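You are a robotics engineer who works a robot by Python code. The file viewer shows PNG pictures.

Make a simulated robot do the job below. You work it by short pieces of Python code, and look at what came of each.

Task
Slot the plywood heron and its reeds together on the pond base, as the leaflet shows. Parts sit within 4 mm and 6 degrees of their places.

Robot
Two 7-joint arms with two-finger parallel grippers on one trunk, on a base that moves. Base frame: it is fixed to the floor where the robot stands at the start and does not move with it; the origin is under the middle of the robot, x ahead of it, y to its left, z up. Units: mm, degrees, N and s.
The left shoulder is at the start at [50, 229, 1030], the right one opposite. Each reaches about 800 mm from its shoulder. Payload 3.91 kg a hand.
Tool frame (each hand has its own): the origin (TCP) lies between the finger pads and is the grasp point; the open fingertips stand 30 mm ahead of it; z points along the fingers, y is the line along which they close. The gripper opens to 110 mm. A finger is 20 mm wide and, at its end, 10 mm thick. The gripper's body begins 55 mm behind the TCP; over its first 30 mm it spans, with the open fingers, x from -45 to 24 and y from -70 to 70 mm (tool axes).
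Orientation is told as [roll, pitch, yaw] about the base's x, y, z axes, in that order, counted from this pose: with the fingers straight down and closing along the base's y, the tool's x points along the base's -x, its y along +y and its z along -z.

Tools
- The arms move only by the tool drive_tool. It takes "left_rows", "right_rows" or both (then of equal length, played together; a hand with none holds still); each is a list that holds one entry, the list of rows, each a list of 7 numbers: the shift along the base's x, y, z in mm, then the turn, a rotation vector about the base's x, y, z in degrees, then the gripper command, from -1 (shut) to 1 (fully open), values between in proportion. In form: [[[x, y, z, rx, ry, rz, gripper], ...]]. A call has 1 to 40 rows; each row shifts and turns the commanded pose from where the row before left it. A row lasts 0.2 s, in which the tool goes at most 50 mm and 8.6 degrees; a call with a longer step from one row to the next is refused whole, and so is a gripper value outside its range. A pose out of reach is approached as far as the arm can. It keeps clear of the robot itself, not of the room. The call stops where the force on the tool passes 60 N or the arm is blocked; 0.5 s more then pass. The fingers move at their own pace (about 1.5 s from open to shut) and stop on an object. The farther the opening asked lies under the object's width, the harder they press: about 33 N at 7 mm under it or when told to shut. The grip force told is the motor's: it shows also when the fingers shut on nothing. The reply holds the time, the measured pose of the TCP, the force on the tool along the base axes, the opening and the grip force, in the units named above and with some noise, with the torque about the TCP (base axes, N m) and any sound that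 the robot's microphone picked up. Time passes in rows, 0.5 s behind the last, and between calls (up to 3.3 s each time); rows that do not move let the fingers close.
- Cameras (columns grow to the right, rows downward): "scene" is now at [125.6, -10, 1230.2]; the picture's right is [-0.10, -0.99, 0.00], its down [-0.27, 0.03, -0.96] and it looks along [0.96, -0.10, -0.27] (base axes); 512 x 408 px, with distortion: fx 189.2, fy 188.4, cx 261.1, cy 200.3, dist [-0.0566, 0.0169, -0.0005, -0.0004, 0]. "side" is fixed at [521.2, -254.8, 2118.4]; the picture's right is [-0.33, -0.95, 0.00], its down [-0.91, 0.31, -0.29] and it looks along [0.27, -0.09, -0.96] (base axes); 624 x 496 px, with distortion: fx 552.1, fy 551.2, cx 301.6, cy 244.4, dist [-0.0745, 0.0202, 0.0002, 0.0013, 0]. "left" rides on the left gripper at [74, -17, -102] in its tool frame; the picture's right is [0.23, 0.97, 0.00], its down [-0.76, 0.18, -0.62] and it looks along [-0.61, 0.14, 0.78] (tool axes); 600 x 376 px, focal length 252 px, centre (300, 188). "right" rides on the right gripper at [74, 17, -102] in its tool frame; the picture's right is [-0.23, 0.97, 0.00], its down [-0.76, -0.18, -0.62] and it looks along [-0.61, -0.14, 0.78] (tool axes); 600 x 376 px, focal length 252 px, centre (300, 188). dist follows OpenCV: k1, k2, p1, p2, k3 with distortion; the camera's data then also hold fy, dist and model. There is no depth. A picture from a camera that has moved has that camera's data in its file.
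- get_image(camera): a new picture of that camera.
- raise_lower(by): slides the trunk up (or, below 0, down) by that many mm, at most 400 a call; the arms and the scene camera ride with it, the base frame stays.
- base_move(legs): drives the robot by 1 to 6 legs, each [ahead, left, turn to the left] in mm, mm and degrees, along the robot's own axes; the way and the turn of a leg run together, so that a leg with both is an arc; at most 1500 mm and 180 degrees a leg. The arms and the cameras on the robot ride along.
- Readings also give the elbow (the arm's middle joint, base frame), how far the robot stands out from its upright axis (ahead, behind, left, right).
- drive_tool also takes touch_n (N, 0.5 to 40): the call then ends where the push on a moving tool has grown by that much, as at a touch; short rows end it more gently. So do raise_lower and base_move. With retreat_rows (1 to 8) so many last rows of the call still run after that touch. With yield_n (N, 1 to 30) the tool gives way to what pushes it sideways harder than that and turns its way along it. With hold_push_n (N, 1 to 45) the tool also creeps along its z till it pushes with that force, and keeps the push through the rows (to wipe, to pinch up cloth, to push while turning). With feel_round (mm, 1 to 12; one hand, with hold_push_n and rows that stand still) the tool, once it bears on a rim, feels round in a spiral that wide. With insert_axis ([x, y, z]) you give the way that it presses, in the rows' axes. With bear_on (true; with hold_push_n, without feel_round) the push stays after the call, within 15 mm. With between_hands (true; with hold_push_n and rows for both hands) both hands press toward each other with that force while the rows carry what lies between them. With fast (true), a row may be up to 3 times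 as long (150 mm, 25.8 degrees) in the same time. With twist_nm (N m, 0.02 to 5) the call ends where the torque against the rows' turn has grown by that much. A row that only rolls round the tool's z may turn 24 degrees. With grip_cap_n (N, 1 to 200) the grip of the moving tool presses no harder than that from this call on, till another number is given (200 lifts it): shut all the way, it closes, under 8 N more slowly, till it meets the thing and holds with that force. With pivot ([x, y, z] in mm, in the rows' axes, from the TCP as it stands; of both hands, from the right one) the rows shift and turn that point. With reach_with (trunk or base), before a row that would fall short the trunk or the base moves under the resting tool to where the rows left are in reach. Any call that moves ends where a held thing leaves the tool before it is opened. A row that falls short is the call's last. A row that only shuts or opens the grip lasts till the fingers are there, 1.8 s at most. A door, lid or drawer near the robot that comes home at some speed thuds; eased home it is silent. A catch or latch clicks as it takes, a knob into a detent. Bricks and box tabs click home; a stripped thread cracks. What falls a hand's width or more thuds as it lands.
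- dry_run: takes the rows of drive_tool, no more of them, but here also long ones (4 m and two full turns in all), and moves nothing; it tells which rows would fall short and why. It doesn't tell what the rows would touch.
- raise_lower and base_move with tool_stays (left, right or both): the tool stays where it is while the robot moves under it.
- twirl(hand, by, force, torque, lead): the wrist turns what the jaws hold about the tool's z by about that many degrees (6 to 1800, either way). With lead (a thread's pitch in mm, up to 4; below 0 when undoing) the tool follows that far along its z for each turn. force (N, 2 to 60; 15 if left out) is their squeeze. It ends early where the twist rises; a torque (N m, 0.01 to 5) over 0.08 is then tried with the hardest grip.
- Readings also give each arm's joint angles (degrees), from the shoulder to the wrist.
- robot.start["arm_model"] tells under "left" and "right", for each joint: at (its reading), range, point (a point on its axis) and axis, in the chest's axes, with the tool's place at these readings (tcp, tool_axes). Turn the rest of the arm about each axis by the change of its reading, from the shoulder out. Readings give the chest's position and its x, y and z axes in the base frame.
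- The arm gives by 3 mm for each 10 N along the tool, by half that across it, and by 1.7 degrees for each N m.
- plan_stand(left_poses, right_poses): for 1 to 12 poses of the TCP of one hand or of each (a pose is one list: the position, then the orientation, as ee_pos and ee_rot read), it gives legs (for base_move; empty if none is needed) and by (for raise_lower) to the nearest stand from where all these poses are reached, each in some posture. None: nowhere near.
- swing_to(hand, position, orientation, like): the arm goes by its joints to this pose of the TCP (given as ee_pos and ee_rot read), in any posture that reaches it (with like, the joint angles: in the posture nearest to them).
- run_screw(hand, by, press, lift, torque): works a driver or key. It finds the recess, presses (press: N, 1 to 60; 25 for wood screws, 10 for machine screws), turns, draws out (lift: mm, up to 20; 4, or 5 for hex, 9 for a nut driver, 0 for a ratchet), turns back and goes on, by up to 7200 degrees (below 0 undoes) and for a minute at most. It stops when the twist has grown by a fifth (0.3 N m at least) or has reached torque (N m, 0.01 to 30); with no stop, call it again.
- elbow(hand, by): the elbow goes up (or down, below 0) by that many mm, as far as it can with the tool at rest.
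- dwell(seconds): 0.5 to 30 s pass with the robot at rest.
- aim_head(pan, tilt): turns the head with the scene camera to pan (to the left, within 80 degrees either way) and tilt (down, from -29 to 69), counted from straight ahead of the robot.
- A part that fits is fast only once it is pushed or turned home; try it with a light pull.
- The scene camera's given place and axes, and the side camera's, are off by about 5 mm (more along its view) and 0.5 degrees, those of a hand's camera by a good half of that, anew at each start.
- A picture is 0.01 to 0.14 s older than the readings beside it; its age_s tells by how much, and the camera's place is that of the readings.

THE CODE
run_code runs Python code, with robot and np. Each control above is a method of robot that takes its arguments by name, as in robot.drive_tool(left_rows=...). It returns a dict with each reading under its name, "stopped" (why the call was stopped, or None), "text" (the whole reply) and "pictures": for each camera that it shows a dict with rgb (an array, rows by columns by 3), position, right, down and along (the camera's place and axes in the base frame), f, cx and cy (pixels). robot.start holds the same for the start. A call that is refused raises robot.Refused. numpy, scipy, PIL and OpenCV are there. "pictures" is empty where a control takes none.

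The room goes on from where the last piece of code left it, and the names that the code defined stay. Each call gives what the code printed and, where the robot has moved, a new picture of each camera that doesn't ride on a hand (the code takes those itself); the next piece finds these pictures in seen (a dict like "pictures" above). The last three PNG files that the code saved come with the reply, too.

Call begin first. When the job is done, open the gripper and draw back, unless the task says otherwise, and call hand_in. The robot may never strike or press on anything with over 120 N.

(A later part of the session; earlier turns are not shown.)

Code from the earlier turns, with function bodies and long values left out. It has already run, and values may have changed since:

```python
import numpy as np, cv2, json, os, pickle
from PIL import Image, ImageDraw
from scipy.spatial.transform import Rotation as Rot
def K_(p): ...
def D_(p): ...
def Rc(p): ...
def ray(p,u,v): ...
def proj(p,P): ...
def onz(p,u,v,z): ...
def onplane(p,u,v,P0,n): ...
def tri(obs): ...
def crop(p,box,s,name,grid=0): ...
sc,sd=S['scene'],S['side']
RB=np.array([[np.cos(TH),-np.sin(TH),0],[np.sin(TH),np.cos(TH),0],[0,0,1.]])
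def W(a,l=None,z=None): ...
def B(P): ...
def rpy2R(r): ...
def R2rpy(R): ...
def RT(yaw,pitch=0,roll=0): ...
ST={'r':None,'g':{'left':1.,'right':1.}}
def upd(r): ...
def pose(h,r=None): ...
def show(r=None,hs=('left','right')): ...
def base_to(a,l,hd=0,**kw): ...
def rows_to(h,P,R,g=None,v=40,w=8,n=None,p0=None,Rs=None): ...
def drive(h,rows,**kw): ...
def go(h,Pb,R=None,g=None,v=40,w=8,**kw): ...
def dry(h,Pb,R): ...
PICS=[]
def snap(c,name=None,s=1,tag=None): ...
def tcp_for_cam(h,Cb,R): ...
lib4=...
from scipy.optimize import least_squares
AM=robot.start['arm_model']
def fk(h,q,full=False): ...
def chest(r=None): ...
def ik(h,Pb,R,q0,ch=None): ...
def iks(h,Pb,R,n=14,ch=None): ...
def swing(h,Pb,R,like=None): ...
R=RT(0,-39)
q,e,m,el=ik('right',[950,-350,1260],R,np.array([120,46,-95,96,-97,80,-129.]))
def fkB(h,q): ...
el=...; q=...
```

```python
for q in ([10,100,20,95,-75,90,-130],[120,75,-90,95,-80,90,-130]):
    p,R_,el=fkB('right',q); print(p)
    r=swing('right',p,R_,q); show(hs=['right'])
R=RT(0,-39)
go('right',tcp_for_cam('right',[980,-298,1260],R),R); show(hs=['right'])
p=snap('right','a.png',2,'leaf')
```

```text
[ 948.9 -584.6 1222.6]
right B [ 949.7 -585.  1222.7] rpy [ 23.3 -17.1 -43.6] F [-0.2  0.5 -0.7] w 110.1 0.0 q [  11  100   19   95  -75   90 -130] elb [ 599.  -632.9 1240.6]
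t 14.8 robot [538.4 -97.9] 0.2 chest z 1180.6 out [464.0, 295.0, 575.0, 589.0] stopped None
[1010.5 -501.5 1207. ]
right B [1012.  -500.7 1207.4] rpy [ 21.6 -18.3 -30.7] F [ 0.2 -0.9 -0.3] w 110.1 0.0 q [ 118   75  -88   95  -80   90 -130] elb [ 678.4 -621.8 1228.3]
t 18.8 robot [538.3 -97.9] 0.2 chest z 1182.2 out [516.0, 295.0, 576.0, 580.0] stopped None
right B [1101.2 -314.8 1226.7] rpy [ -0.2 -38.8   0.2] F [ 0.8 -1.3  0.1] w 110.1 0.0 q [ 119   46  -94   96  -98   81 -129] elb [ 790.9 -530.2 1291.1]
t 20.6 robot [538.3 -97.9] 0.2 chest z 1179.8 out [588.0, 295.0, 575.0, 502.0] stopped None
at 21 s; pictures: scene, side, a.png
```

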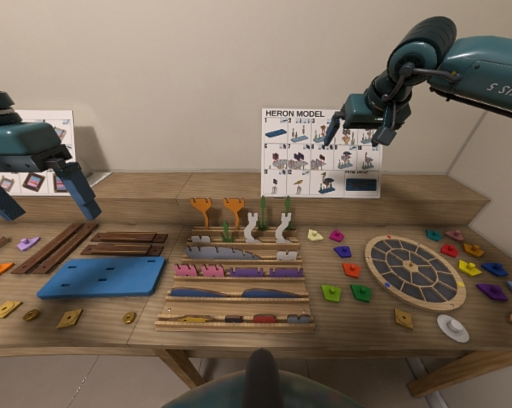

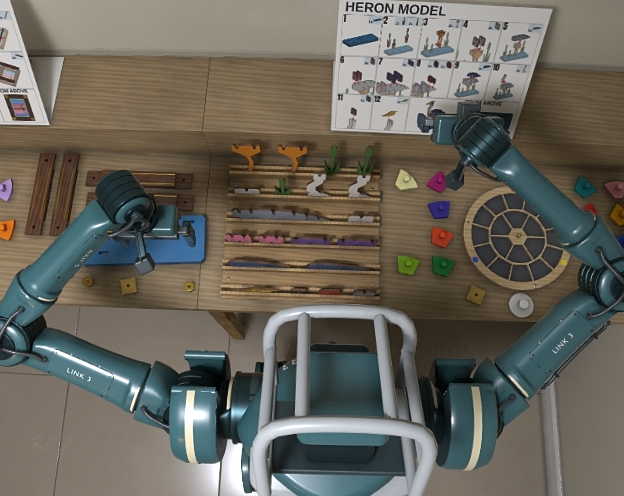

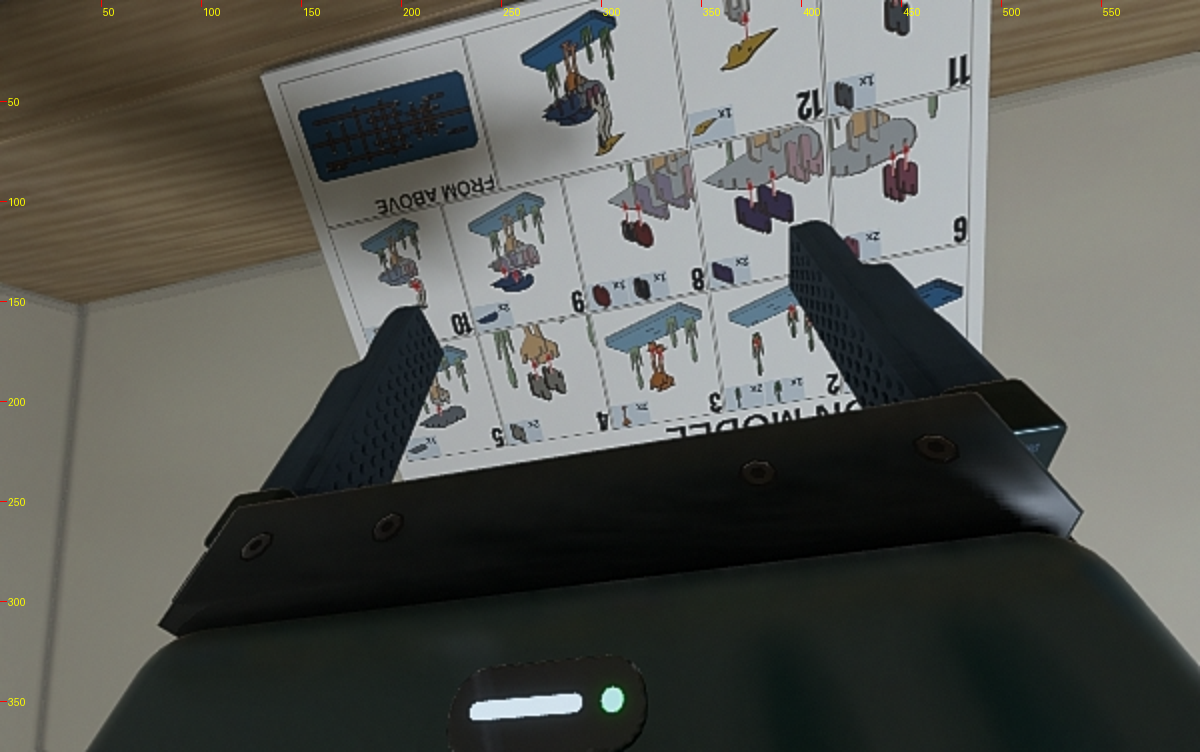

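```python
lib5=r'''
def rect(p,O,ex,ey,xr,yr,s):
    # bench-frame plane; picture x along ex, picture y along ey
    xs=np.arange(xr[0],xr[1],1/s); ys=np.arange(yr[0],yr[1],1/s)
    X,Y=np.meshgrid(xs,ys); P=np.array(O,float)+X[...,None]*np.array(ex,float)+Y[...,None]*np.array(ey,float)
    Pc=(P.reshape(-1,3)@RB.T-np.array(p['position']))@Rc(p)
    x=Pc[:,0]/Pc[:,2]; y=Pc[:,1]/Pc[:,2]; k=D_(p); r2=x*x+y*y; rad=1+k[0]*r2+k[1]*r2*r2
    xd=x*rad+2*k[2]*x*y+k[3]*(r2+2*x*x); yd=y*rad+k[2]*(r2+2*y*y)+2*k[3]*x*y
    u=(xd*p['f']+p['cx']).reshape(X.shape).astype(np.float32); v=(yd*p.get('fy',p['f'])+p['cy']).reshape(X.shape).astype(np.float32)
    u[(Pc[:,2]<0).reshape(X.shape)]=-99
    return cv2.remap(p['rgb'],u,v,cv2.INTER_CUBIC)
def ticks(im,xr,yr,s,step=10,sx=1,sy=1,ox=0,oy=0,lines=False):
    I=Image.fromarray(im); d=ImageDraw.Draw(I,'RGBA')
    vals=lambda r,sg,o: [v for v in np.arange(np.ceil(min(o+sg*r[0],o+sg*r[1])/step)*step,max(o+sg*r[0],o+sg*r[1]),step)]
    for v in vals(xr,sx,ox):
        x=((v-ox)*sx-xr[0])*s; d.line([(x,0),(x,I.size[1] if lines else 8)],fill=(255,255,0,70 if lines else 255)); d.text((x+2,8),'%d'%v,fill=(255,255,0))
    for v in vals(yr,sy,oy):
        y=((v-oy)*sy-yr[0])*s; d.line([(0,y),(I.size[0] if lines else 8,y)],fill=(255,255,0,70 if lines else 255)); d.text((10,y-5),'%d'%v,fill=(255,255,0))
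    return I
def gain(im,g=None):
    f=im.astype(float); g=g or 245/np.percentile(f,99); return np.clip(f*g,0,255).astype(np.uint8)
'''
open('lib5.py','w').write(lib5); exec(lib5)
X,e=tri([(p,130.5,37),(sd,512,138)]);print(B(X),e)
X,e=tri([(seen['scene'],261,197),(sd,330.5,130)]);print(B(X),e)
X,e=tri([(seen['scene'],262.5,108),(sd,339,-1)]);print(B(X),e)
X,e=tri([(sc,413,147.5),(PICS[0] if 0 else sd,552,8.5)]);print(B(X),e)
X,e=tri([(p,249,93),(sd,462.5,100.5)]);print(B(X),e)
LO=np.array([1275,-298,1112.]); lex=np.array([0,-1,0.]); ley=np.array([-.5,0,-.866]); ln=np.array([-.866,0,.5])
Image.fromarray(gain(rect(p,LO,lex,ley,(-230,230),(-160,160),2.5))).save('a.png')
```

```text
[1200.8 -516.5  981. ] [4.4, 4.4]
[1198.3  -94.3  984.6] [3.2, 3.2]
[1344.1  -96.9 1244.7] [1.7, 1.7]
[1347.8 -510.6 1241.3] [7.8, 7.8]
[1229.8 -378.3 1079. ] [0.5, 0.5]
at 21 s; pictures: a.png
```

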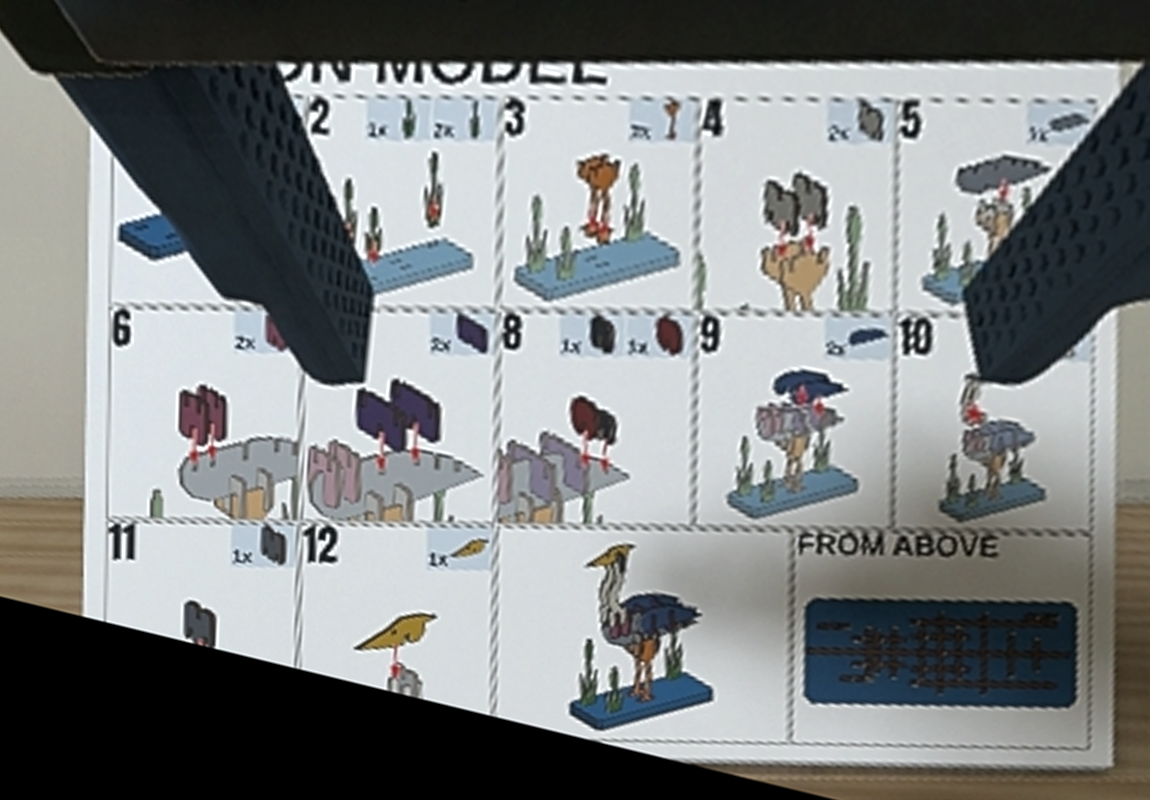

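```python
def clear_leaf(P,R):
    pts=np.array([[x,y,z] for x,z in((10,30),(-10,30),(-45,-55),(-60,-100),(-60,-200)) for y in(-70,70)])
    Q=np.array(P)+pts@(RB.T@R).T
    return ((Q-LO)@ln).min(),Q[:,2].min()
leaf={}
R=RT(0,-45)
for v,us in((100,(130,20,-120)),(10,(-125,0,125)),(-70,(125,0,-125))):
    for u in us:
        T=LO+u*lex+v*ley; C=T+np.array([-np.cos(np.radians(27)),0,np.sin(np.radians(27))])*(190 if v>-50 else 200)+np.array([0,15,0])
        P=tcp_for_cam('right',C,R); c=clear_leaf(P,R); t=dry('right',P,R)
        print(u,v,P,np.round(c),t[:110])
        if c[0]>30 and 'every row' in t:
            go('right',P,R); leaf[(u,v)]=snap('right',tag='leaf')
show()
def panel(k,xr,yr,s=6): return gain(rect(leaf[k],LO,lex,ley,xr,yr,s))
Image.fromarray(np.hstack([panel((-120,100),(-195,-30),(45,145),4),panel((20,100),(-40,90),(45,145),4)])).save('a.png')
Image.fromarray(panel((130,100),(70,215),(45,145),8)).save('b.png')
```

```text
130 100 [1180.2 -430.  1091.9] [  40. 1064.] every row is in reach
short by 3.2 []
20 100 [1180.2 -320.  1091.9] [  40. 1064.] every row is in reach
-120 100 [1180.2 -180.  1091.9] [  40. 1064.] every row is in reach
-125 10 [1225.2 -175.  1169.8] [  40. 1142.] every row is in reach
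0 10 [1225.2 -300.  1169.8] [  40. 1142.] every row is in reach
short by 3.2 []
125 10 [1225.2 -425.  1169.8] [  40. 1142.] every row is in reach
short by 5.0 []
125 -70 [1256.2 -425.  1243.6] [  50. 1215.] every row is in reach
0 -70 [1256.2 -300.  1243.6] [  50. 1215.] every row is in reach
-125 -70 [1256.2 -175.  1243.6] [  50. 1215.] every row is in reach
left B [ 870.1  218.7 1198.7] rpy [0.2 0.  1.4] F [ 0.1 -0.5  0.2] w 109.9 0.1 q [ 130   69  -94  115  -62  113 -128] elb [ 685.9  417.5 1261.1]
right B [1256.1 -175.3 1245. ] rpy [  0.  -45.   -0.2] F [-0.8  0.4 -0.7] w 110.1 0.0 q [ 112    5  -93   40 -102   69 -142] elb [ 879.4 -331.1 1293. ]
t 31.9 robot [538.4 -97.9] 0.2 chest z 1180.5 out [746.0, 295.0, 575.0, 300.0] stopped None
at 32 s; pictures: scene, side, a.png, b.png
```

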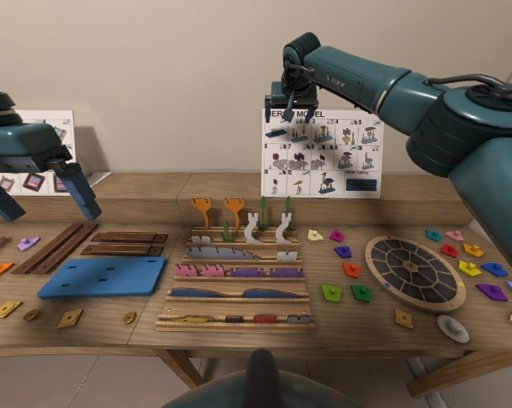

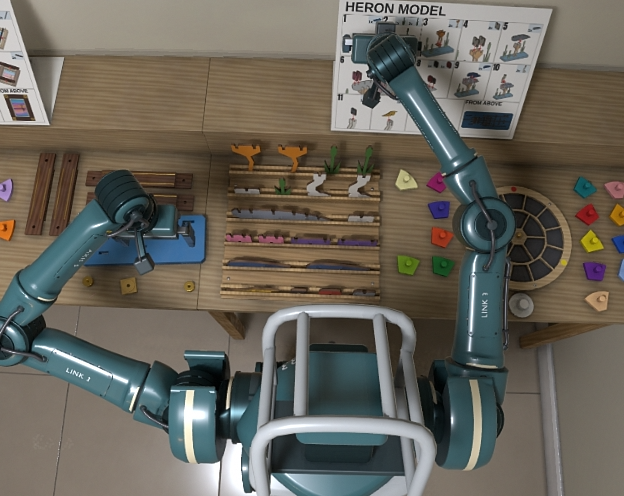

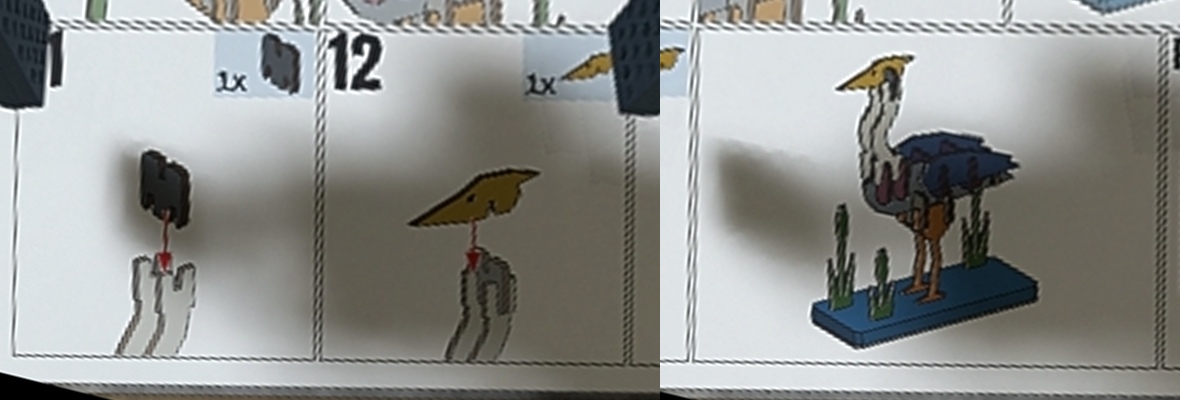

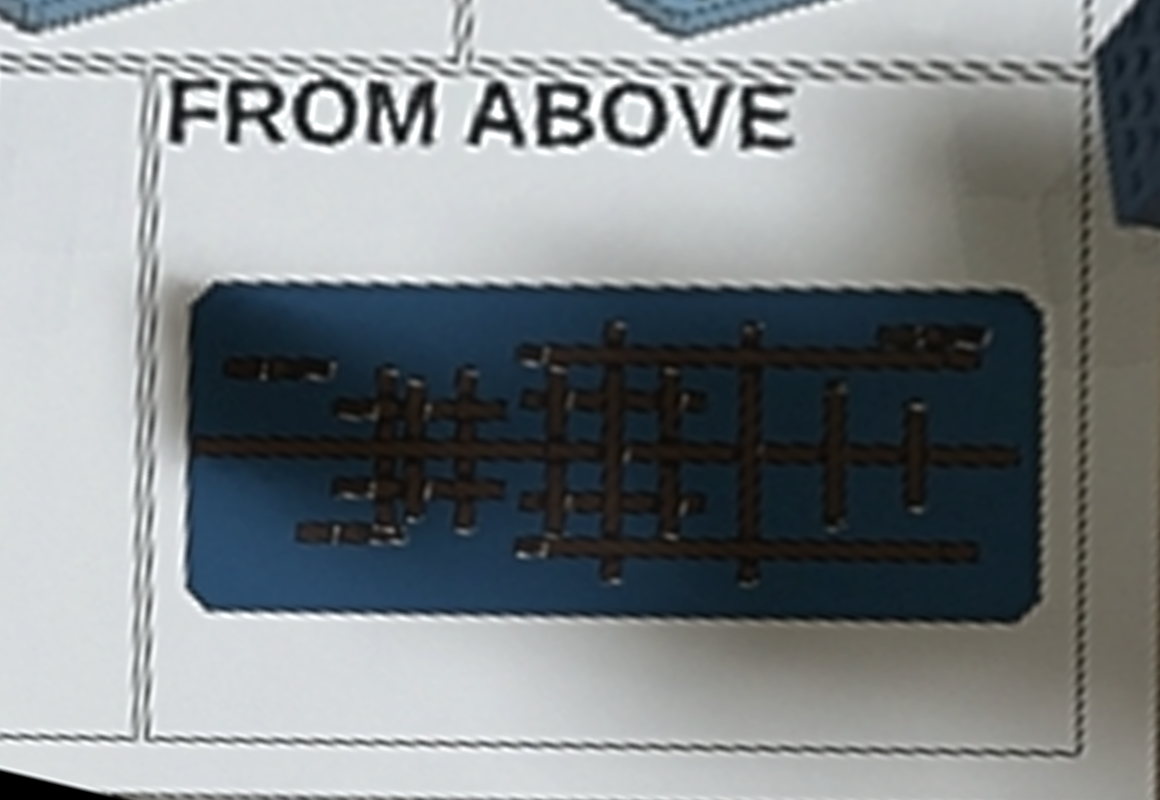

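```python
go('right',[1080,-250,1220],RT(0,-30))
Image.fromarray(np.hstack([panel((-125,-70),(-200,-40),(-125,-30),4.5),panel((0,-70),(-45,50),(-125,-30),4.5)])).save('a.png')
Image.fromarray(np.vstack([panel((125,-70),(40,205),(-125,-30),5),panel((125,10),(40,205),(-40,55),5)])).save('b.png')
Image.fromarray(np.hstack([panel((-125,10),(-200,-35),(-40,55),5),panel((0,10),(-45,50),(-40,55),5)])).save('c.png')
```

```text
at 33 s; pictures: scene, side, a.png, b.png, c.png
```

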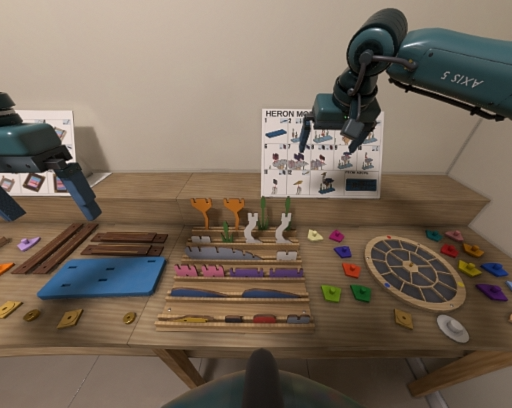

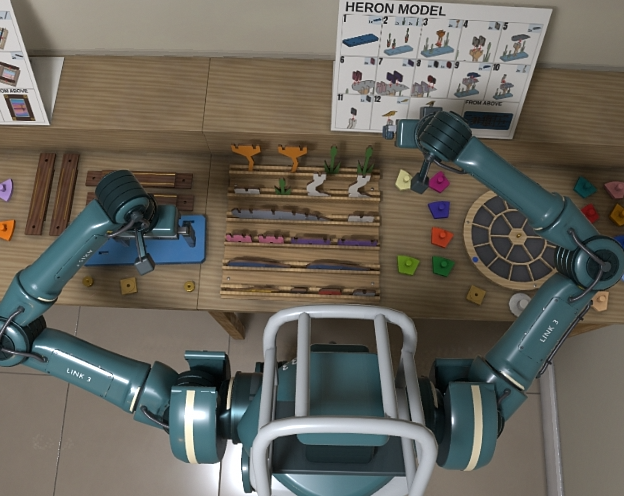

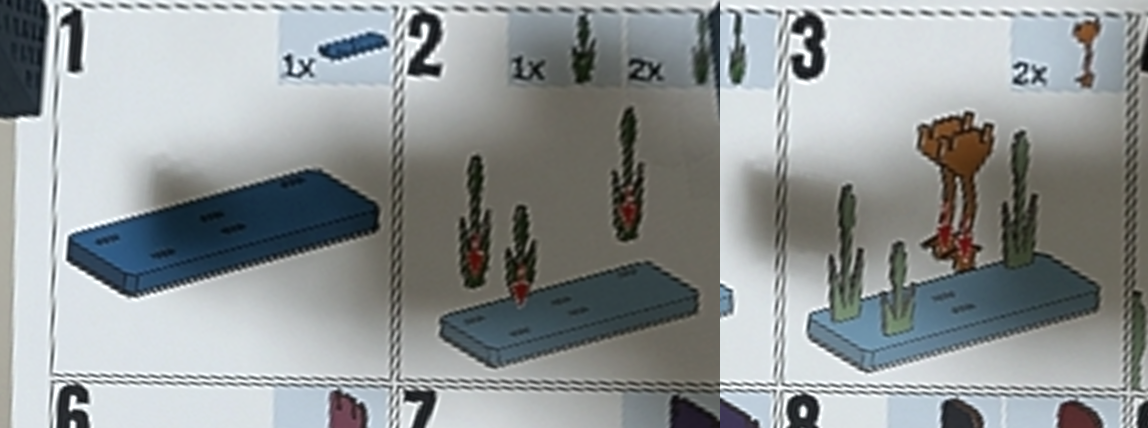

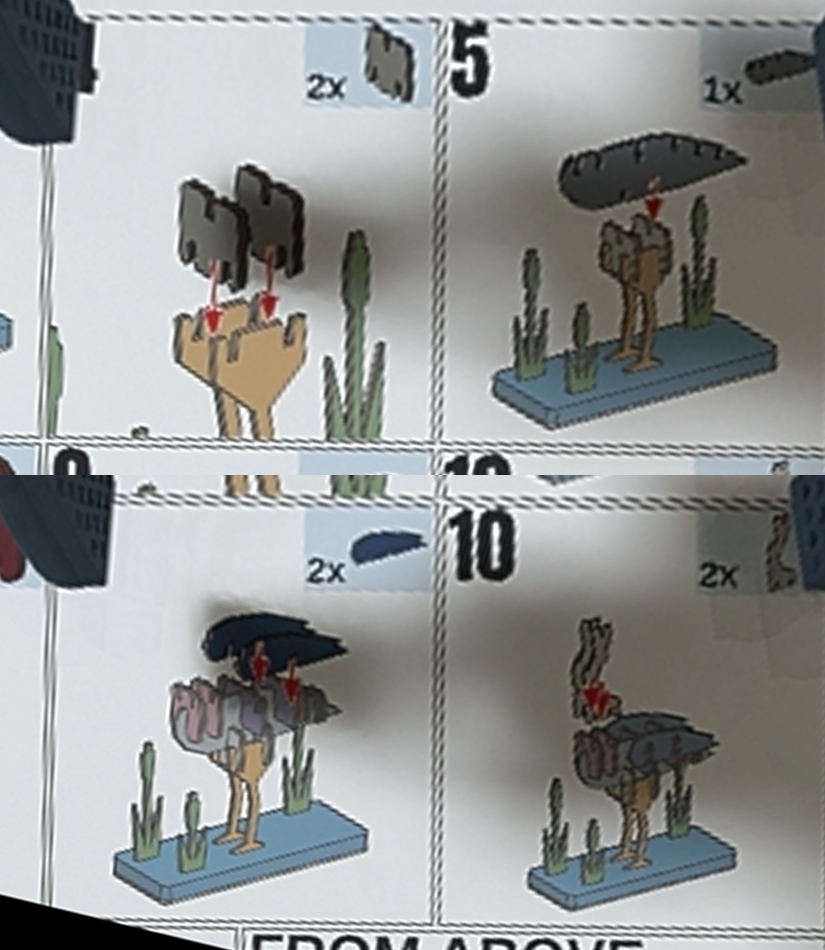

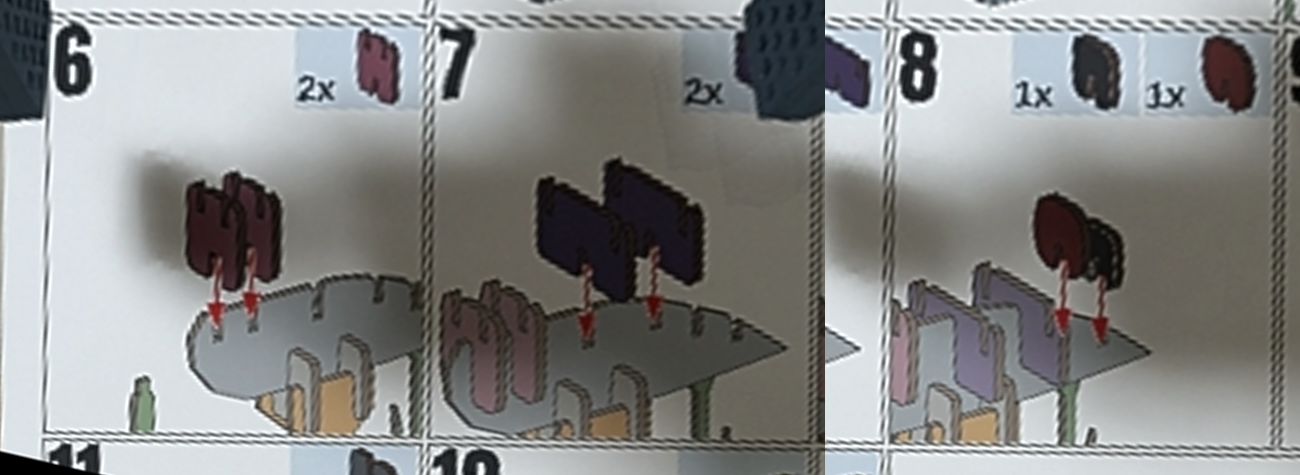

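```python
def settle(h,Pb,R,tol=0.8,n=2):
    for i in range(n):
        p,Rr=pose(h)
        if np.linalg.norm(p-W(Pb))<tol and np.degrees(Rot.from_matrix(R@Rr.T).magnitude())<0.3: break
        drive(h,rows_to(h,W(Pb),R))
def still(h,n=1): return drive(h,[[0,0,0,0,0,0,ST['g'][h]]]*n)
views=[([960,-150,1090],RT(0,-20)),([960,-50,1090],RT(0,-20)),([960,50,1090],RT(0,-20)),([1040,50,1100],RT(0,-25)),([1040,-50,1100],RT(0,-25)),([1040,-150,1100],RT(0,-25))]
go('right',[1000,-200,1120],RT(0,-20))
rk=[]
for P,R in views:
    t=dry('right',P,R)
    if 'every row' in t:
        go('right',P,R); still('right'); rk.append(snap('right',tag='rack'))
    else: print(P,t)
show()
def flip(p,s=2,rows=250): return np.array(crop(p,(0,0,600,rows),s,None))[::-1,::-1]
Image.fromarray(np.vstack([flip(rk[0]),flip(rk[1])])).save('a.png')
Image.fromarray(np.vstack([flip(rk[2]),flip(rk[3])])).save('b.png')
```

```text
short by 3.3 []
short by 4.0 []
left B [ 870.1  218.7 1198.7] rpy [0.2 0.  1.4] F [-0.3 -0.3  0.1] w 109.9 0.1 q [ 130   69  -94  115  -62  113 -128] elb [ 682.1  417.8 1264. ]
right B [1042.3 -148.2 1102.6] rpy [ -0.2 -25.1   0.2] F [ 0.3 -0.2  1.5] w 110.1 0.0 q [ 110   24  -97  100  -97   82 -103] elb [ 864.4 -432.1 1277.9]
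t 42.7 robot [538.3 -97.9] 0.2 chest z 1181.2 out [527.0, 295.0, 575.0, 397.0] stopped None
at 43 s; pictures: scene, side, a.png, b.png
```

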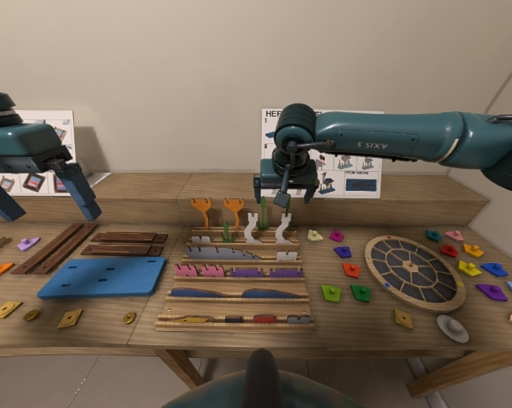

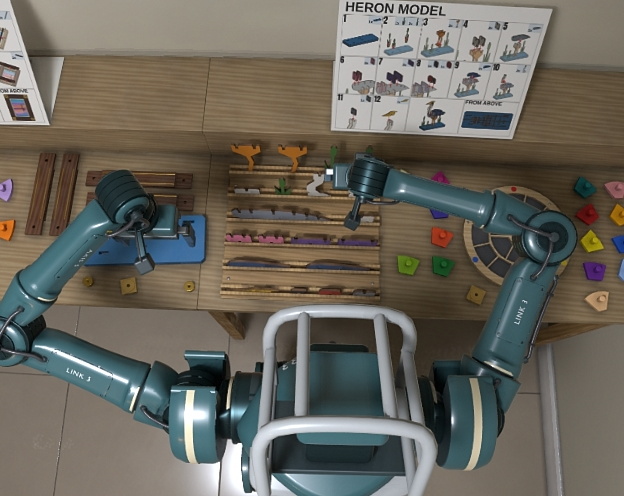

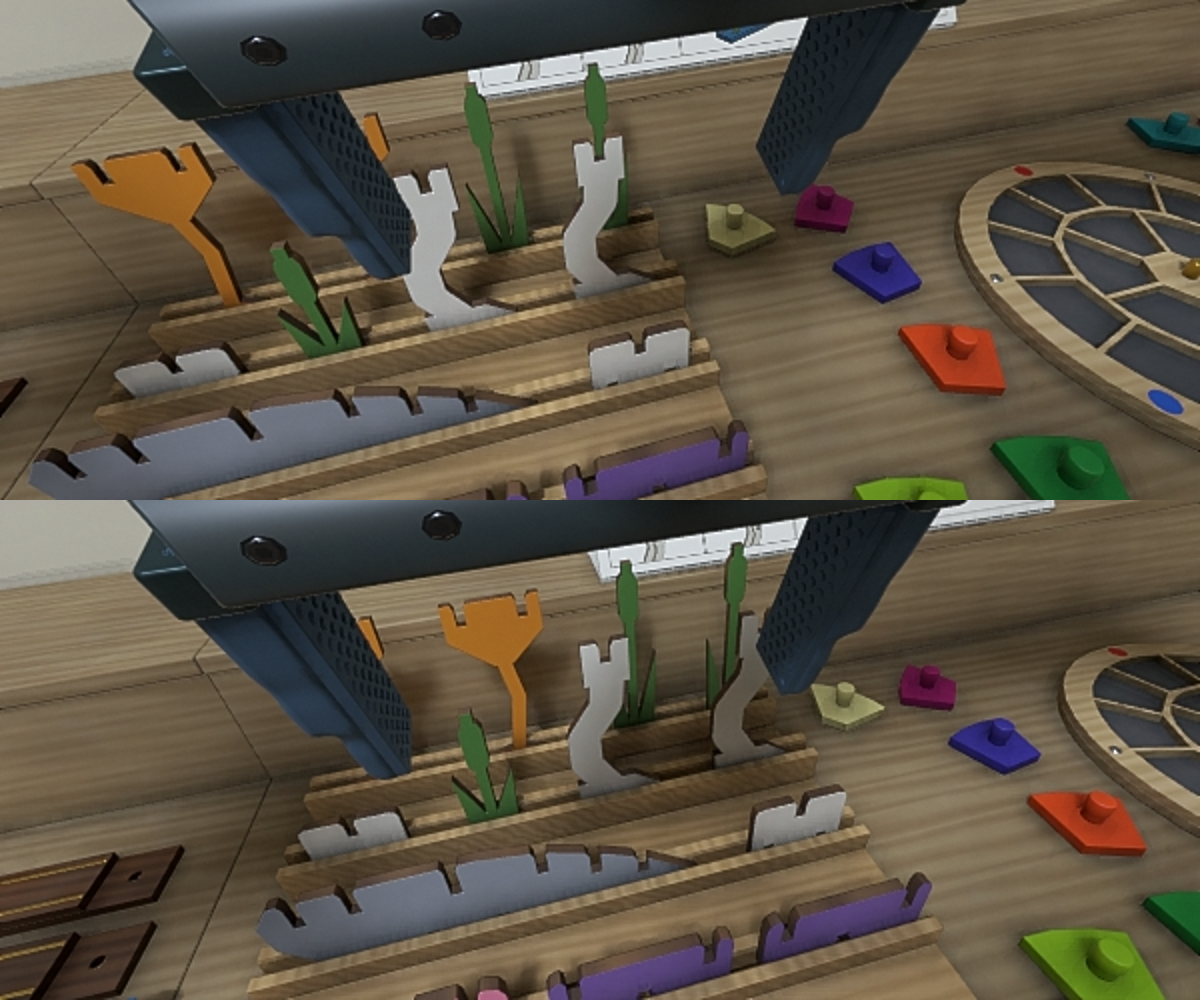

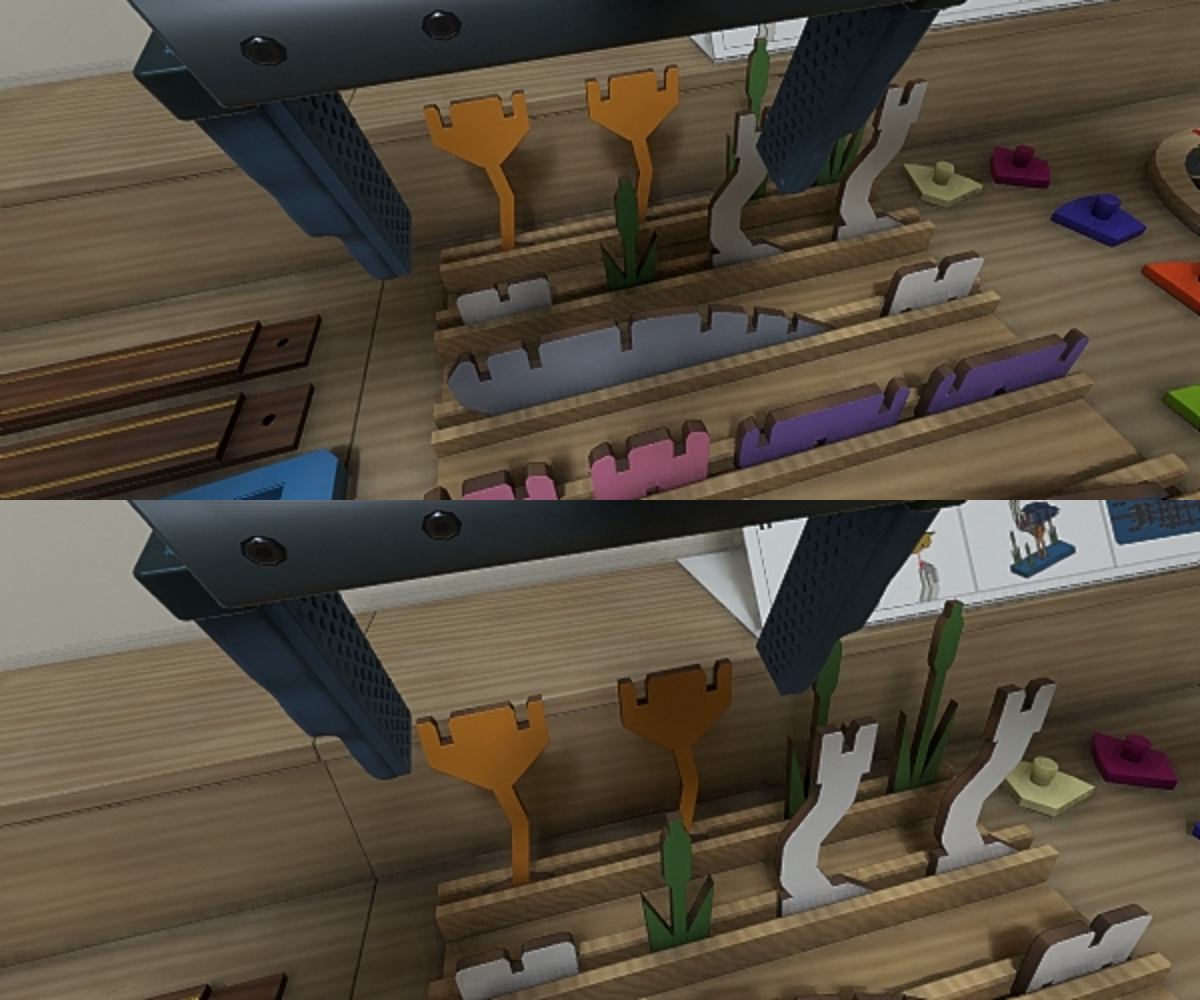

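```python
for i in range(3):
    p=snap('right'); print(p['position'].round(2).tolist(),p['along'].tolist())
for i in range(4):
    r=still('right'); p=snap('right'); tp,tR=p['tool']; print(r['right_ee_pos'],r['right_ee_rot'],p['position'].tolist(),(tR.T@(p['position']-tp)).round(2).tolist())
def lookat(h,T,dist,R):
    # put point T (bench) in the middle of the free part of the picture
    d=np.array([-0.36,0.1*(-1 if h=='right' else 1),0.93]); d/=np.linalg.norm(d)
    return tcp_for_cam(h,B(W(T)-R@d*dist),R)
cal=[]
T=[960,-400,860]
go('right',[1000,-350,1120],RT(0,0))
for yaw,pit,rol,ds in [(0,0,0,300),(25,0,0,300),(50,0,0,300),(75,0,0,300),(100,0,0,300),(75,-10,15,300),(50,-15,0,270),(25,-20,10,290),(0,-20,0,280),(0,15,0,270),(-25,10,-10,270),(-50,0,0,300),(-75,0,0,300),(-95,0,0,280),(-60,-10,-15,300),(-30,-15,0,300),(0,0,15,330),(0,0,-15,330)]:
    R=RT(yaw,pit,rol); P=lookat('right',T,ds,R); t=dry('right',P,R)
    if 'every row' in t and P[2]>1000:
        go('right',P,R); still('right'); cal.append(snap('right',tag='cal'))
    else: print(yaw,P,t[:120])
show(); print(len(cal))
Image.fromarray(np.vstack([np.hstack([c['rgb'][:250] for c in cal[i:i+2]]) for i in (0,4,8,12)])).save('a.png')
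```

```text
[825.9, -455.7, 1163.9] [0.7721, -0.4478, -0.451]
[825.9, -455.7, 1163.9] [0.7721, -0.4478, -0.451]
[825.9, -455.7, 1163.9] [0.7721, -0.4478, -0.451]
[921.0, -510.0, 1102.6] [-0.2, -25.1, -20.7] [826.1, -455.3, 1163.9] [71.9, 17.27, -101.43]
[921.0, -510.1, 1102.6] [-0.2, -25.1, -20.8] [826.2, -455.3, 1164.0] [71.83, 17.21, -101.51]
[921.0, -510.0, 1102.6] [-0.2, -25.1, -20.8] [826.1, -455.3, 1164.0] [71.88, 17.08, -101.53]
[921.0, -510.0, 1102.6] [-0.2, -25.1, -20.7] [826.1, -455.3, 1164.0] [71.85, 17.27, -101.52]
50 [ 928.4 -417.5 1036.4] right hand would fall short: row 3, 4 (row 3: joint 7 at its end (1 is at the shoulder); short by 3.0 mm and 5.0 degrees
75 [ 938.8 -429.3 1036.4] right hand would fall short: row 3, 4, 5, 6, 7 (row 3: joint 7 at its end (1 is at the shoulder); short by 4.0 mm and 7.
100 [ 953.1 -435.5 1036.4] right hand would fall short: row 3, 4, 5, 6, 7, 8, 9, 10 (row 3: joint 7 at its end (1 is at the shoulder); short by 4.0
75 [ 975.6 -469.8 1025.2] right hand would fall short: row 2, 3, 4, 5, 6, 7 (row 2: joint 7 at its end (1 is at the shoulder); short by 7.0 mm and
50 [ 913.4 -440.1  997.5] right hand would fall short: row 2, 3, 4 (row 2: joint 7 at its end (1 is at the shoulder); short by 3.0 mm and 2.0 degr
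25 [ 890.  -451.7 1006.3] right hand would fall short: row 3 (row 3: joint 7 at its end (1 is at the shoulder); short by 15.0 mm and 5.0 degrees; 
0 [ 881.1 -389.1  999.2] every row is in reach
short by 4.1 []
short by 3.0 []
left B [ 870.4  218.7 1199.4] rpy [0.2 0.  1.4] F [-0.5  0.5 -0.2] w 109.9 0.0 q [ 130   69  -94  115  -62  113 -128] elb [ 683.5  417.7 1260.9]
right B [ 914.7 -330.3 1055.7] rpy [-15.2   0.    0.2] F [-0.6 -0.1 -0.7] w 110.1 0.1 q [ 115   51 -108  122  -81   98 -112] elb [ 787.1 -550.1 1267.1]
t 62.5 robot [538.4 -97.9] 0.2 chest z 1180.5 out [420.0, 295.0, 576.0, 522.0] stopped None
11
Traceback (most recent call last):
  File "code17", line 19, in <module>
    Image.fromarray(np.vstack([np.hstack([c['rgb'][:250] for c in cal[i:i+2]]) for i in (0,4,8,12)])).save('a.png')
                               ~~~~~~~~~^^^^^^^^^^^^^^^^^^^^^^^^^^^^^^^^^^^^^^
ValueError: need at least one array to concatenate
at 63 s; pictures: scene, side
```

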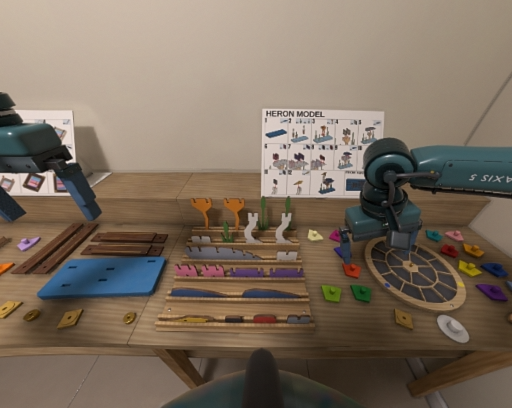

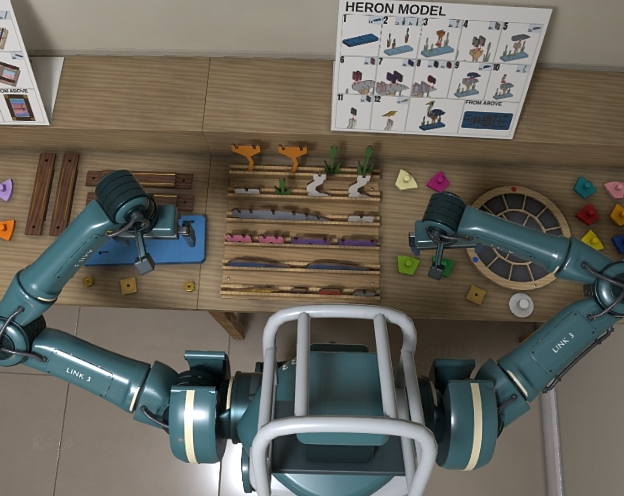

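```python
lib6=r'''
sift=cv2.SIFT_create(contrastThreshold=0.015,enable_precise_upscale=True) if 'enable_precise_upscale' in (cv2.SIFT_create.__doc__ or '') else cv2.SIFT_create(contrastThreshold=0.015)
def gmask(h):
    m=np.full((376,600),255,np.uint8)
    if h=='right':
        cv2.fillPoly(m,[np.array([(0,376),(70,310),(95,262),(165,178),(200,148),(215,148),(226,175),(204,234),(420,198),(389,143),(389,106),(417,104),(452,128),(490,186),(540,205),(600,340),(600,376)])],0)
    else:
        cv2.fillPoly(m,[np.array([(0,376),(0,255),(45,205),(90,185),(145,128),(182,106),(207,108),(207,145),(168,212),(402,243),(374,178),(391,150),(408,152),(445,192),(500,265),(560,345),(600,376)])],0)
    return m
def feats(p):
    if 'kp' not in p:
        g=cv2.cvtColor(p['rgb'],cv2.COLOR_RGB2GRAY)
        k,d=sift.detectAndCompute(g,gmask(p['cam']) if p['cam'] in('left','right') else None); p['kp']=np.array([x.pt for x in k]); p['ds']=d
    return p['kp'],p['ds']
def dirs(p,uv): 
    d=np.c_[(uv[:,0]-p['cx'])/p['f'],(uv[:,1]-p['cy'])/p['f'],np.ones(len(uv))]@Rc(p).T; return d/np.linalg.norm(d,axis=1)[:,None]
def tracks(ps,gate=5):
    par={}
    def find(x):
        while par.setdefault(x,x)!=x: x=par[x]
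        return x
    bf=cv2.BFMatcher()
    for i in range(len(ps)):
        for j in range(i+1,len(ps)):
            (k1,d1),(k2,d2)=feats(ps[i]),feats(ps[j])
            ms=[m for m,n in bf.knnMatch(d1,d2,k=2) if m.distance<0.72*n.distance]
            if len(ms)<6: continue
            a=np.array([m.queryIdx for m in ms]);b=np.array([m.trainIdx for m in ms])
            r1=dirs(ps[i],k1[a]);r2=dirs(ps[j],k2[b]);t=ps[j]['position']-ps[i]['position']
            n=np.cross(r1,r2);nn=np.linalg.norm(n,axis=1);dist=np.abs(n@t)/nn
            s1=np.einsum('ij,ij->i',np.cross(t,r2),n)/nn**2
            ok=(dist<gate)&(s1>100)&(s1<700)
            for x,y in zip(a[ok],b[ok]): par[find((i,*np.round(k1[x],2)))]=find((j,*np.round(k2[y],2)))
    G={}
    for x in list(par): G.setdefault(find(x),[]).append(x)
    return [g for g in G.values() if len(g)>=3 and len(set(o[0] for o in g))==len(g)]
def ba(ps,T,nx=6,x0=None):
    ci=np.array([o[0] for g in T for o in g]);pi=np.array([k for k,g in enumerate(T) for o in g]);uv=np.array([o[1:] for g in T for o in g])
    Rs=np.array([Rc(p) for p in ps]);Cs=np.array([p['position'] for p in ps]);f0=ps[0]['f']
    def res(x,ret=False):
        x=np.r_[x,np.zeros(10-len(x))]
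        R=(Rs@Rot.from_rotvec(np.radians(x[3:6])).as_matrix())[ci];C=(Cs+Rs@x[:3])[ci];f=f0+x[6];c=np.array([300+x[7],188+x[8]])
        xy=(uv-c)/f; xy=xy*(1+x[9]*0.01*(xy**2).sum(1))[:,None]
        d=np.einsum('nij,nj->ni',R,np.c_[xy,np.ones(len(uv))]);d/=np.linalg.norm(d,axis=1)[:,None]
        M=np.eye(3)-d[:,:,None]*d[:,None,:];A=np.zeros((len(T),3,3));b=np.zeros((len(T),3))
        np.add.at(A,pi,M);np.add.at(b,pi,np.einsum('nij,nj->ni',M,C));X=np.linalg.solve(A,b[...,None])[...,0]
        Pc=np.einsum('nji,nj->ni',R,X[pi]-C);e=(Pc[:,:2]/Pc[:,2:]-xy)*f
        return (e,X,pi) if ret else e.ravel()
    s=least_squares(res,np.zeros(nx) if x0 is None else x0,loss='cauchy',f_scale=0.4)
    e,X,pi=res(s.x,True); sd_=np.sqrt(np.diag(np.linalg.inv(s.jac.T@s.jac)))*np.median(np.abs(e))*1.5
    return s.x,sd_,e,X,pi,res
'''
open('lib6.py','w').write(lib6); exec(lib6)
print(cv2.__version__,'enable_precise_upscale' in (cv2.SIFT_create.__doc__ or ''))
ps=cal+rk; T_=tracks(ps); print(len(T_),np.bincount([o[0] for g in T_ for o in g]))
for nx in (6,7,10):
    x,sd_,e,X,pi,res=ba(ps,T_,nx); print(np.round(x,2).tolist(),np.round(sd_,2).tolist(),np.median(np.abs(e)),np.median(np.abs(res(np.zeros(6)))))
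    print(np.histogram(X[:,2],bins=np.arange(840,880,2))[0])
```

```text
4.12.0 True
253 [121  71  87  75  76  59  53  37  44 105  89  41  38  39  23  35  21]
[-0.89, 1.93, -3.39, -0.28, 0.2, -0.08] [0.51, 0.58, 0.6, 0.09, 0.09, 0.05] 0.4240129567325014 0.5021750206007394
[ 0  0  3  6 12 17 17  9 16 13 14 11 13 34 14  8 15  8  0]
[-0.88, 1.97, -3.59, -0.27, 0.2, -0.08, 0.21] [0.51, 0.6, 0.88, 0.09, 0.09, 0.05, 0.66] 0.4252287008339127 0.5021750206007394
[ 0  0  3  6 12 17 17  9 16 13 14 11 13 33 15  7 16  8  0]
[-1.63, 2.05, -4.16, -0.48, 0.0, -0.12, 0.89, -1.57, 1.08, 0.06] [0.61, 0.64, 1.26, 0.16, 0.13, 0.05, 0.83, 0.67, 0.79, 0.22] 0.4216290612148188 0.5021750206007394
[ 0  1  2  5 14 14 17 11 15 15 13 12 14 33 13 14 12  5  0]
at 63 s; pictures: none, as the robot has not moved
```

```python
x,sd_,e,X,pi,res=ba(ps,T_,6)
ci=np.array([o[0] for g in T_ for o in g])
for i,p in enumerate(ps):
    m=ci==i; print(i,m.sum(),np.median(e[m],axis=0).round(2).tolist(),np.median(np.abs(e[m]-np.median(e[m],axis=0))).round(2),p['age_s'],(p['tool'][1].T@(p['position']-p['tool'][0])).round(1))
I=crop(cal[0],(0,0,600,250),2,None); d=ImageDraw.Draw(I)
uv=np.array([o[1:] for g in T_ for o in g])
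for (u,v),ee in zip(uv[ci==0],e[ci==0]): d.ellipse([2*u-2,2*v-2,2*u+2,2*v+2],outline='red'); d.line([2*u,2*v,2*u+20*ee[0],2*v+20*ee[1]],fill='yellow')
I.save('a.png')
```

```text
0 121 [0.59, 0.08] 0.3 0.05 [  73.1   16.7 -101.4]
1 71 [0.09, -0.27] 0.29 0.05 [  71.6   17.2 -101.5]
2 87 [-0.89, 0.46] 0.33 0.05 [  73.1   18.7 -102.2]
3 75 [0.04, -0.4] 0.29 0.05 [  73.6   17.  -103.3]
4 76 [-0.07, 0.12] 0.32 0.05 [  72.9   18.6 -101.7]
5 59 [-0.53, 0.24] 0.27 0.049 [  73.5   18.7 -101.9]
6 53 [0.16, -0.15] 0.33 0.049 [  74.9   18.2 -101.3]
7 37 [-0.12, -0.19] 0.36 0.049 [  73.    18.8 -103.1]
8 44 [1.03, 0.1] 0.32 0.049 [  71.6   15.3 -101.2]
9 105 [-0.07, 0.38] 0.26 0.048 [  73.6   18.9 -102.9]
10 89 [-0.16, -0.62] 0.29 0.048 [  72.1   17.3 -104.1]
11 41 [-0.08, 0.38] 0.26 0.052 [  72.1   18.5 -102.8]
12 38 [0.18, -0.19] 0.21 0.035 [  73.3   18.9 -102.2]
13 39 [-0.5, -0.22] 0.24 0.051 [  72.3   18.8 -102.1]
14 23 [0.28, 0.49] 0.43 0.051 [  72.9   18.7 -101.9]
15 35 [0.31, 0.3] 0.34 0.034 [  71.8   17.8 -101.9]
16 21 [-0.15, -0.35] 0.2 0.034 [  71.9   17.2 -101.4]
at 63 s; pictures: a.png
```

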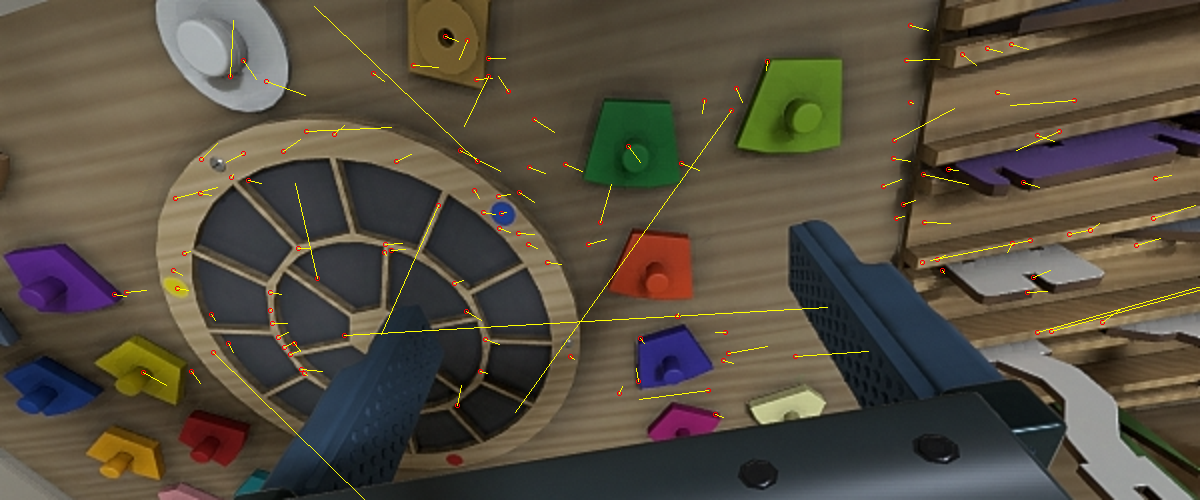

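```python
Ms=Rot.from_matrix([p['tool'][1].T@Rc(p) for p in ps]); Mm=Ms.mean()
print(np.degrees((Ms*Mm.inv()).as_rotvec()).round(2).tolist()); print(Mm.as_matrix().T.round(3).tolist())
def viatool(p,t,M):
    q=dict(p); tp,tR=p['tool']; q['position']=tp+tR@t; R=tR@M; q['right'],q['down'],q['along']=R.T; return q
ps2=[viatool(p,np.array([74,17,-102.]),Mm.as_matrix()) for p in ps]
x2,sd2,e2,X2,pi,res=ba(ps2,T_,6); print(x2.round(2).tolist(),sd2.round(2).tolist(),np.median(np.abs(e2)))
for i,p in enumerate(ps):
    m=ci==i; print(i,m.sum(),np.median(e2[m],axis=0).round(2).tolist(),np.median(e[m],axis=0).round(2).tolist(), p['position']-ps2[i]['position'])
```

```text
[[-0.14, 0.02, 0.04], [0.01, 0.07, 0.05], [0.0, 0.02, -0.15], [0.02, 0.03, -0.14], [-0.03, -0.05, 0.02], [0.03, 0.06, -0.01], [0.06, 0.02, -0.01], [0.07, -0.09, -0.04], [-0.02, -0.02, 0.08], [-0.07, -0.01, -0.01], [-0.01, 0.02, 0.03], [-0.08, -0.03, 0.0], [-0.01, -0.16, 0.07], [0.11, -0.04, 0.01], [0.01, 0.03, 0.06], [0.0, 0.06, -0.04], [0.04, 0.08, 0.06]]
[[-0.227, 0.974, 0.0], [-0.761, -0.178, -0.624], [-0.607, -0.142, 0.782]]
[0.28, 0.04, -1.21, -0.3, -0.0, -0.03] [0.55, 0.58, 0.64, 0.09, 0.09, 0.05] 0.4470543899453647
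0 121 [0.04, -0.57] [0.59, 0.08] [ 0.7 -0.6 -0.6]
1 71 [-0.02, -0.14] [0.09, -0.27] [ 2.4  0.3 -0.5]
2 87 [0.07, 0.6] [-0.89, 0.46] [ 1.5  1.3 -0.1]
3 75 [-0.22, -0.18] [0.04, -0.4] [ 0.5 -0.3  1.2]
4 76 [0.26, 0.3] [-0.07, 0.12] [ 1.9 -0.5 -0.3]
5 59 [-0.43, 0.3] [-0.53, 0.24] [ 1.7 -0.7 -0.1]
6 53 [-0.26, -0.64] [0.16, -0.15] [ 1.5  0.3 -0.7]
7 37 [0.6, 0.31] [-0.12, -0.19] [ 2.2 -0.6  0.7]
8 44 [-0.56, 0.45] [1.03, 0.1] [ 0.3 -3.  -0.1]
9 105 [0.22, -0.03] [-0.07, 0.38] [1.  1.4 1.4]
10 89 [0.14, 0.07] [-0.16, -0.62] [2.1 0.1 1.9]
11 41 [0.13, 0.51] [-0.08, 0.38] [1.9 0.8 1.4]
12 38 [0.29, -0.33] [0.18, -0.19] [1.2 1.5 0.4]
13 39 [-0.35, 0.14] [-0.5, -0.22] [2.1 1.1 0.7]
14 23 [0.25, -0.21] [0.28, 0.49] [1.6 1.3 0.4]
15 35 [0.06, 0.48] [0.31, 0.3] [2.2 0.1 0.9]
16 21 [-0.83, -0.83] [-0.15, -0.35] [ 2.1 -0.6  0.4]
at 63 s; pictures: none, as the robot has not moved
```

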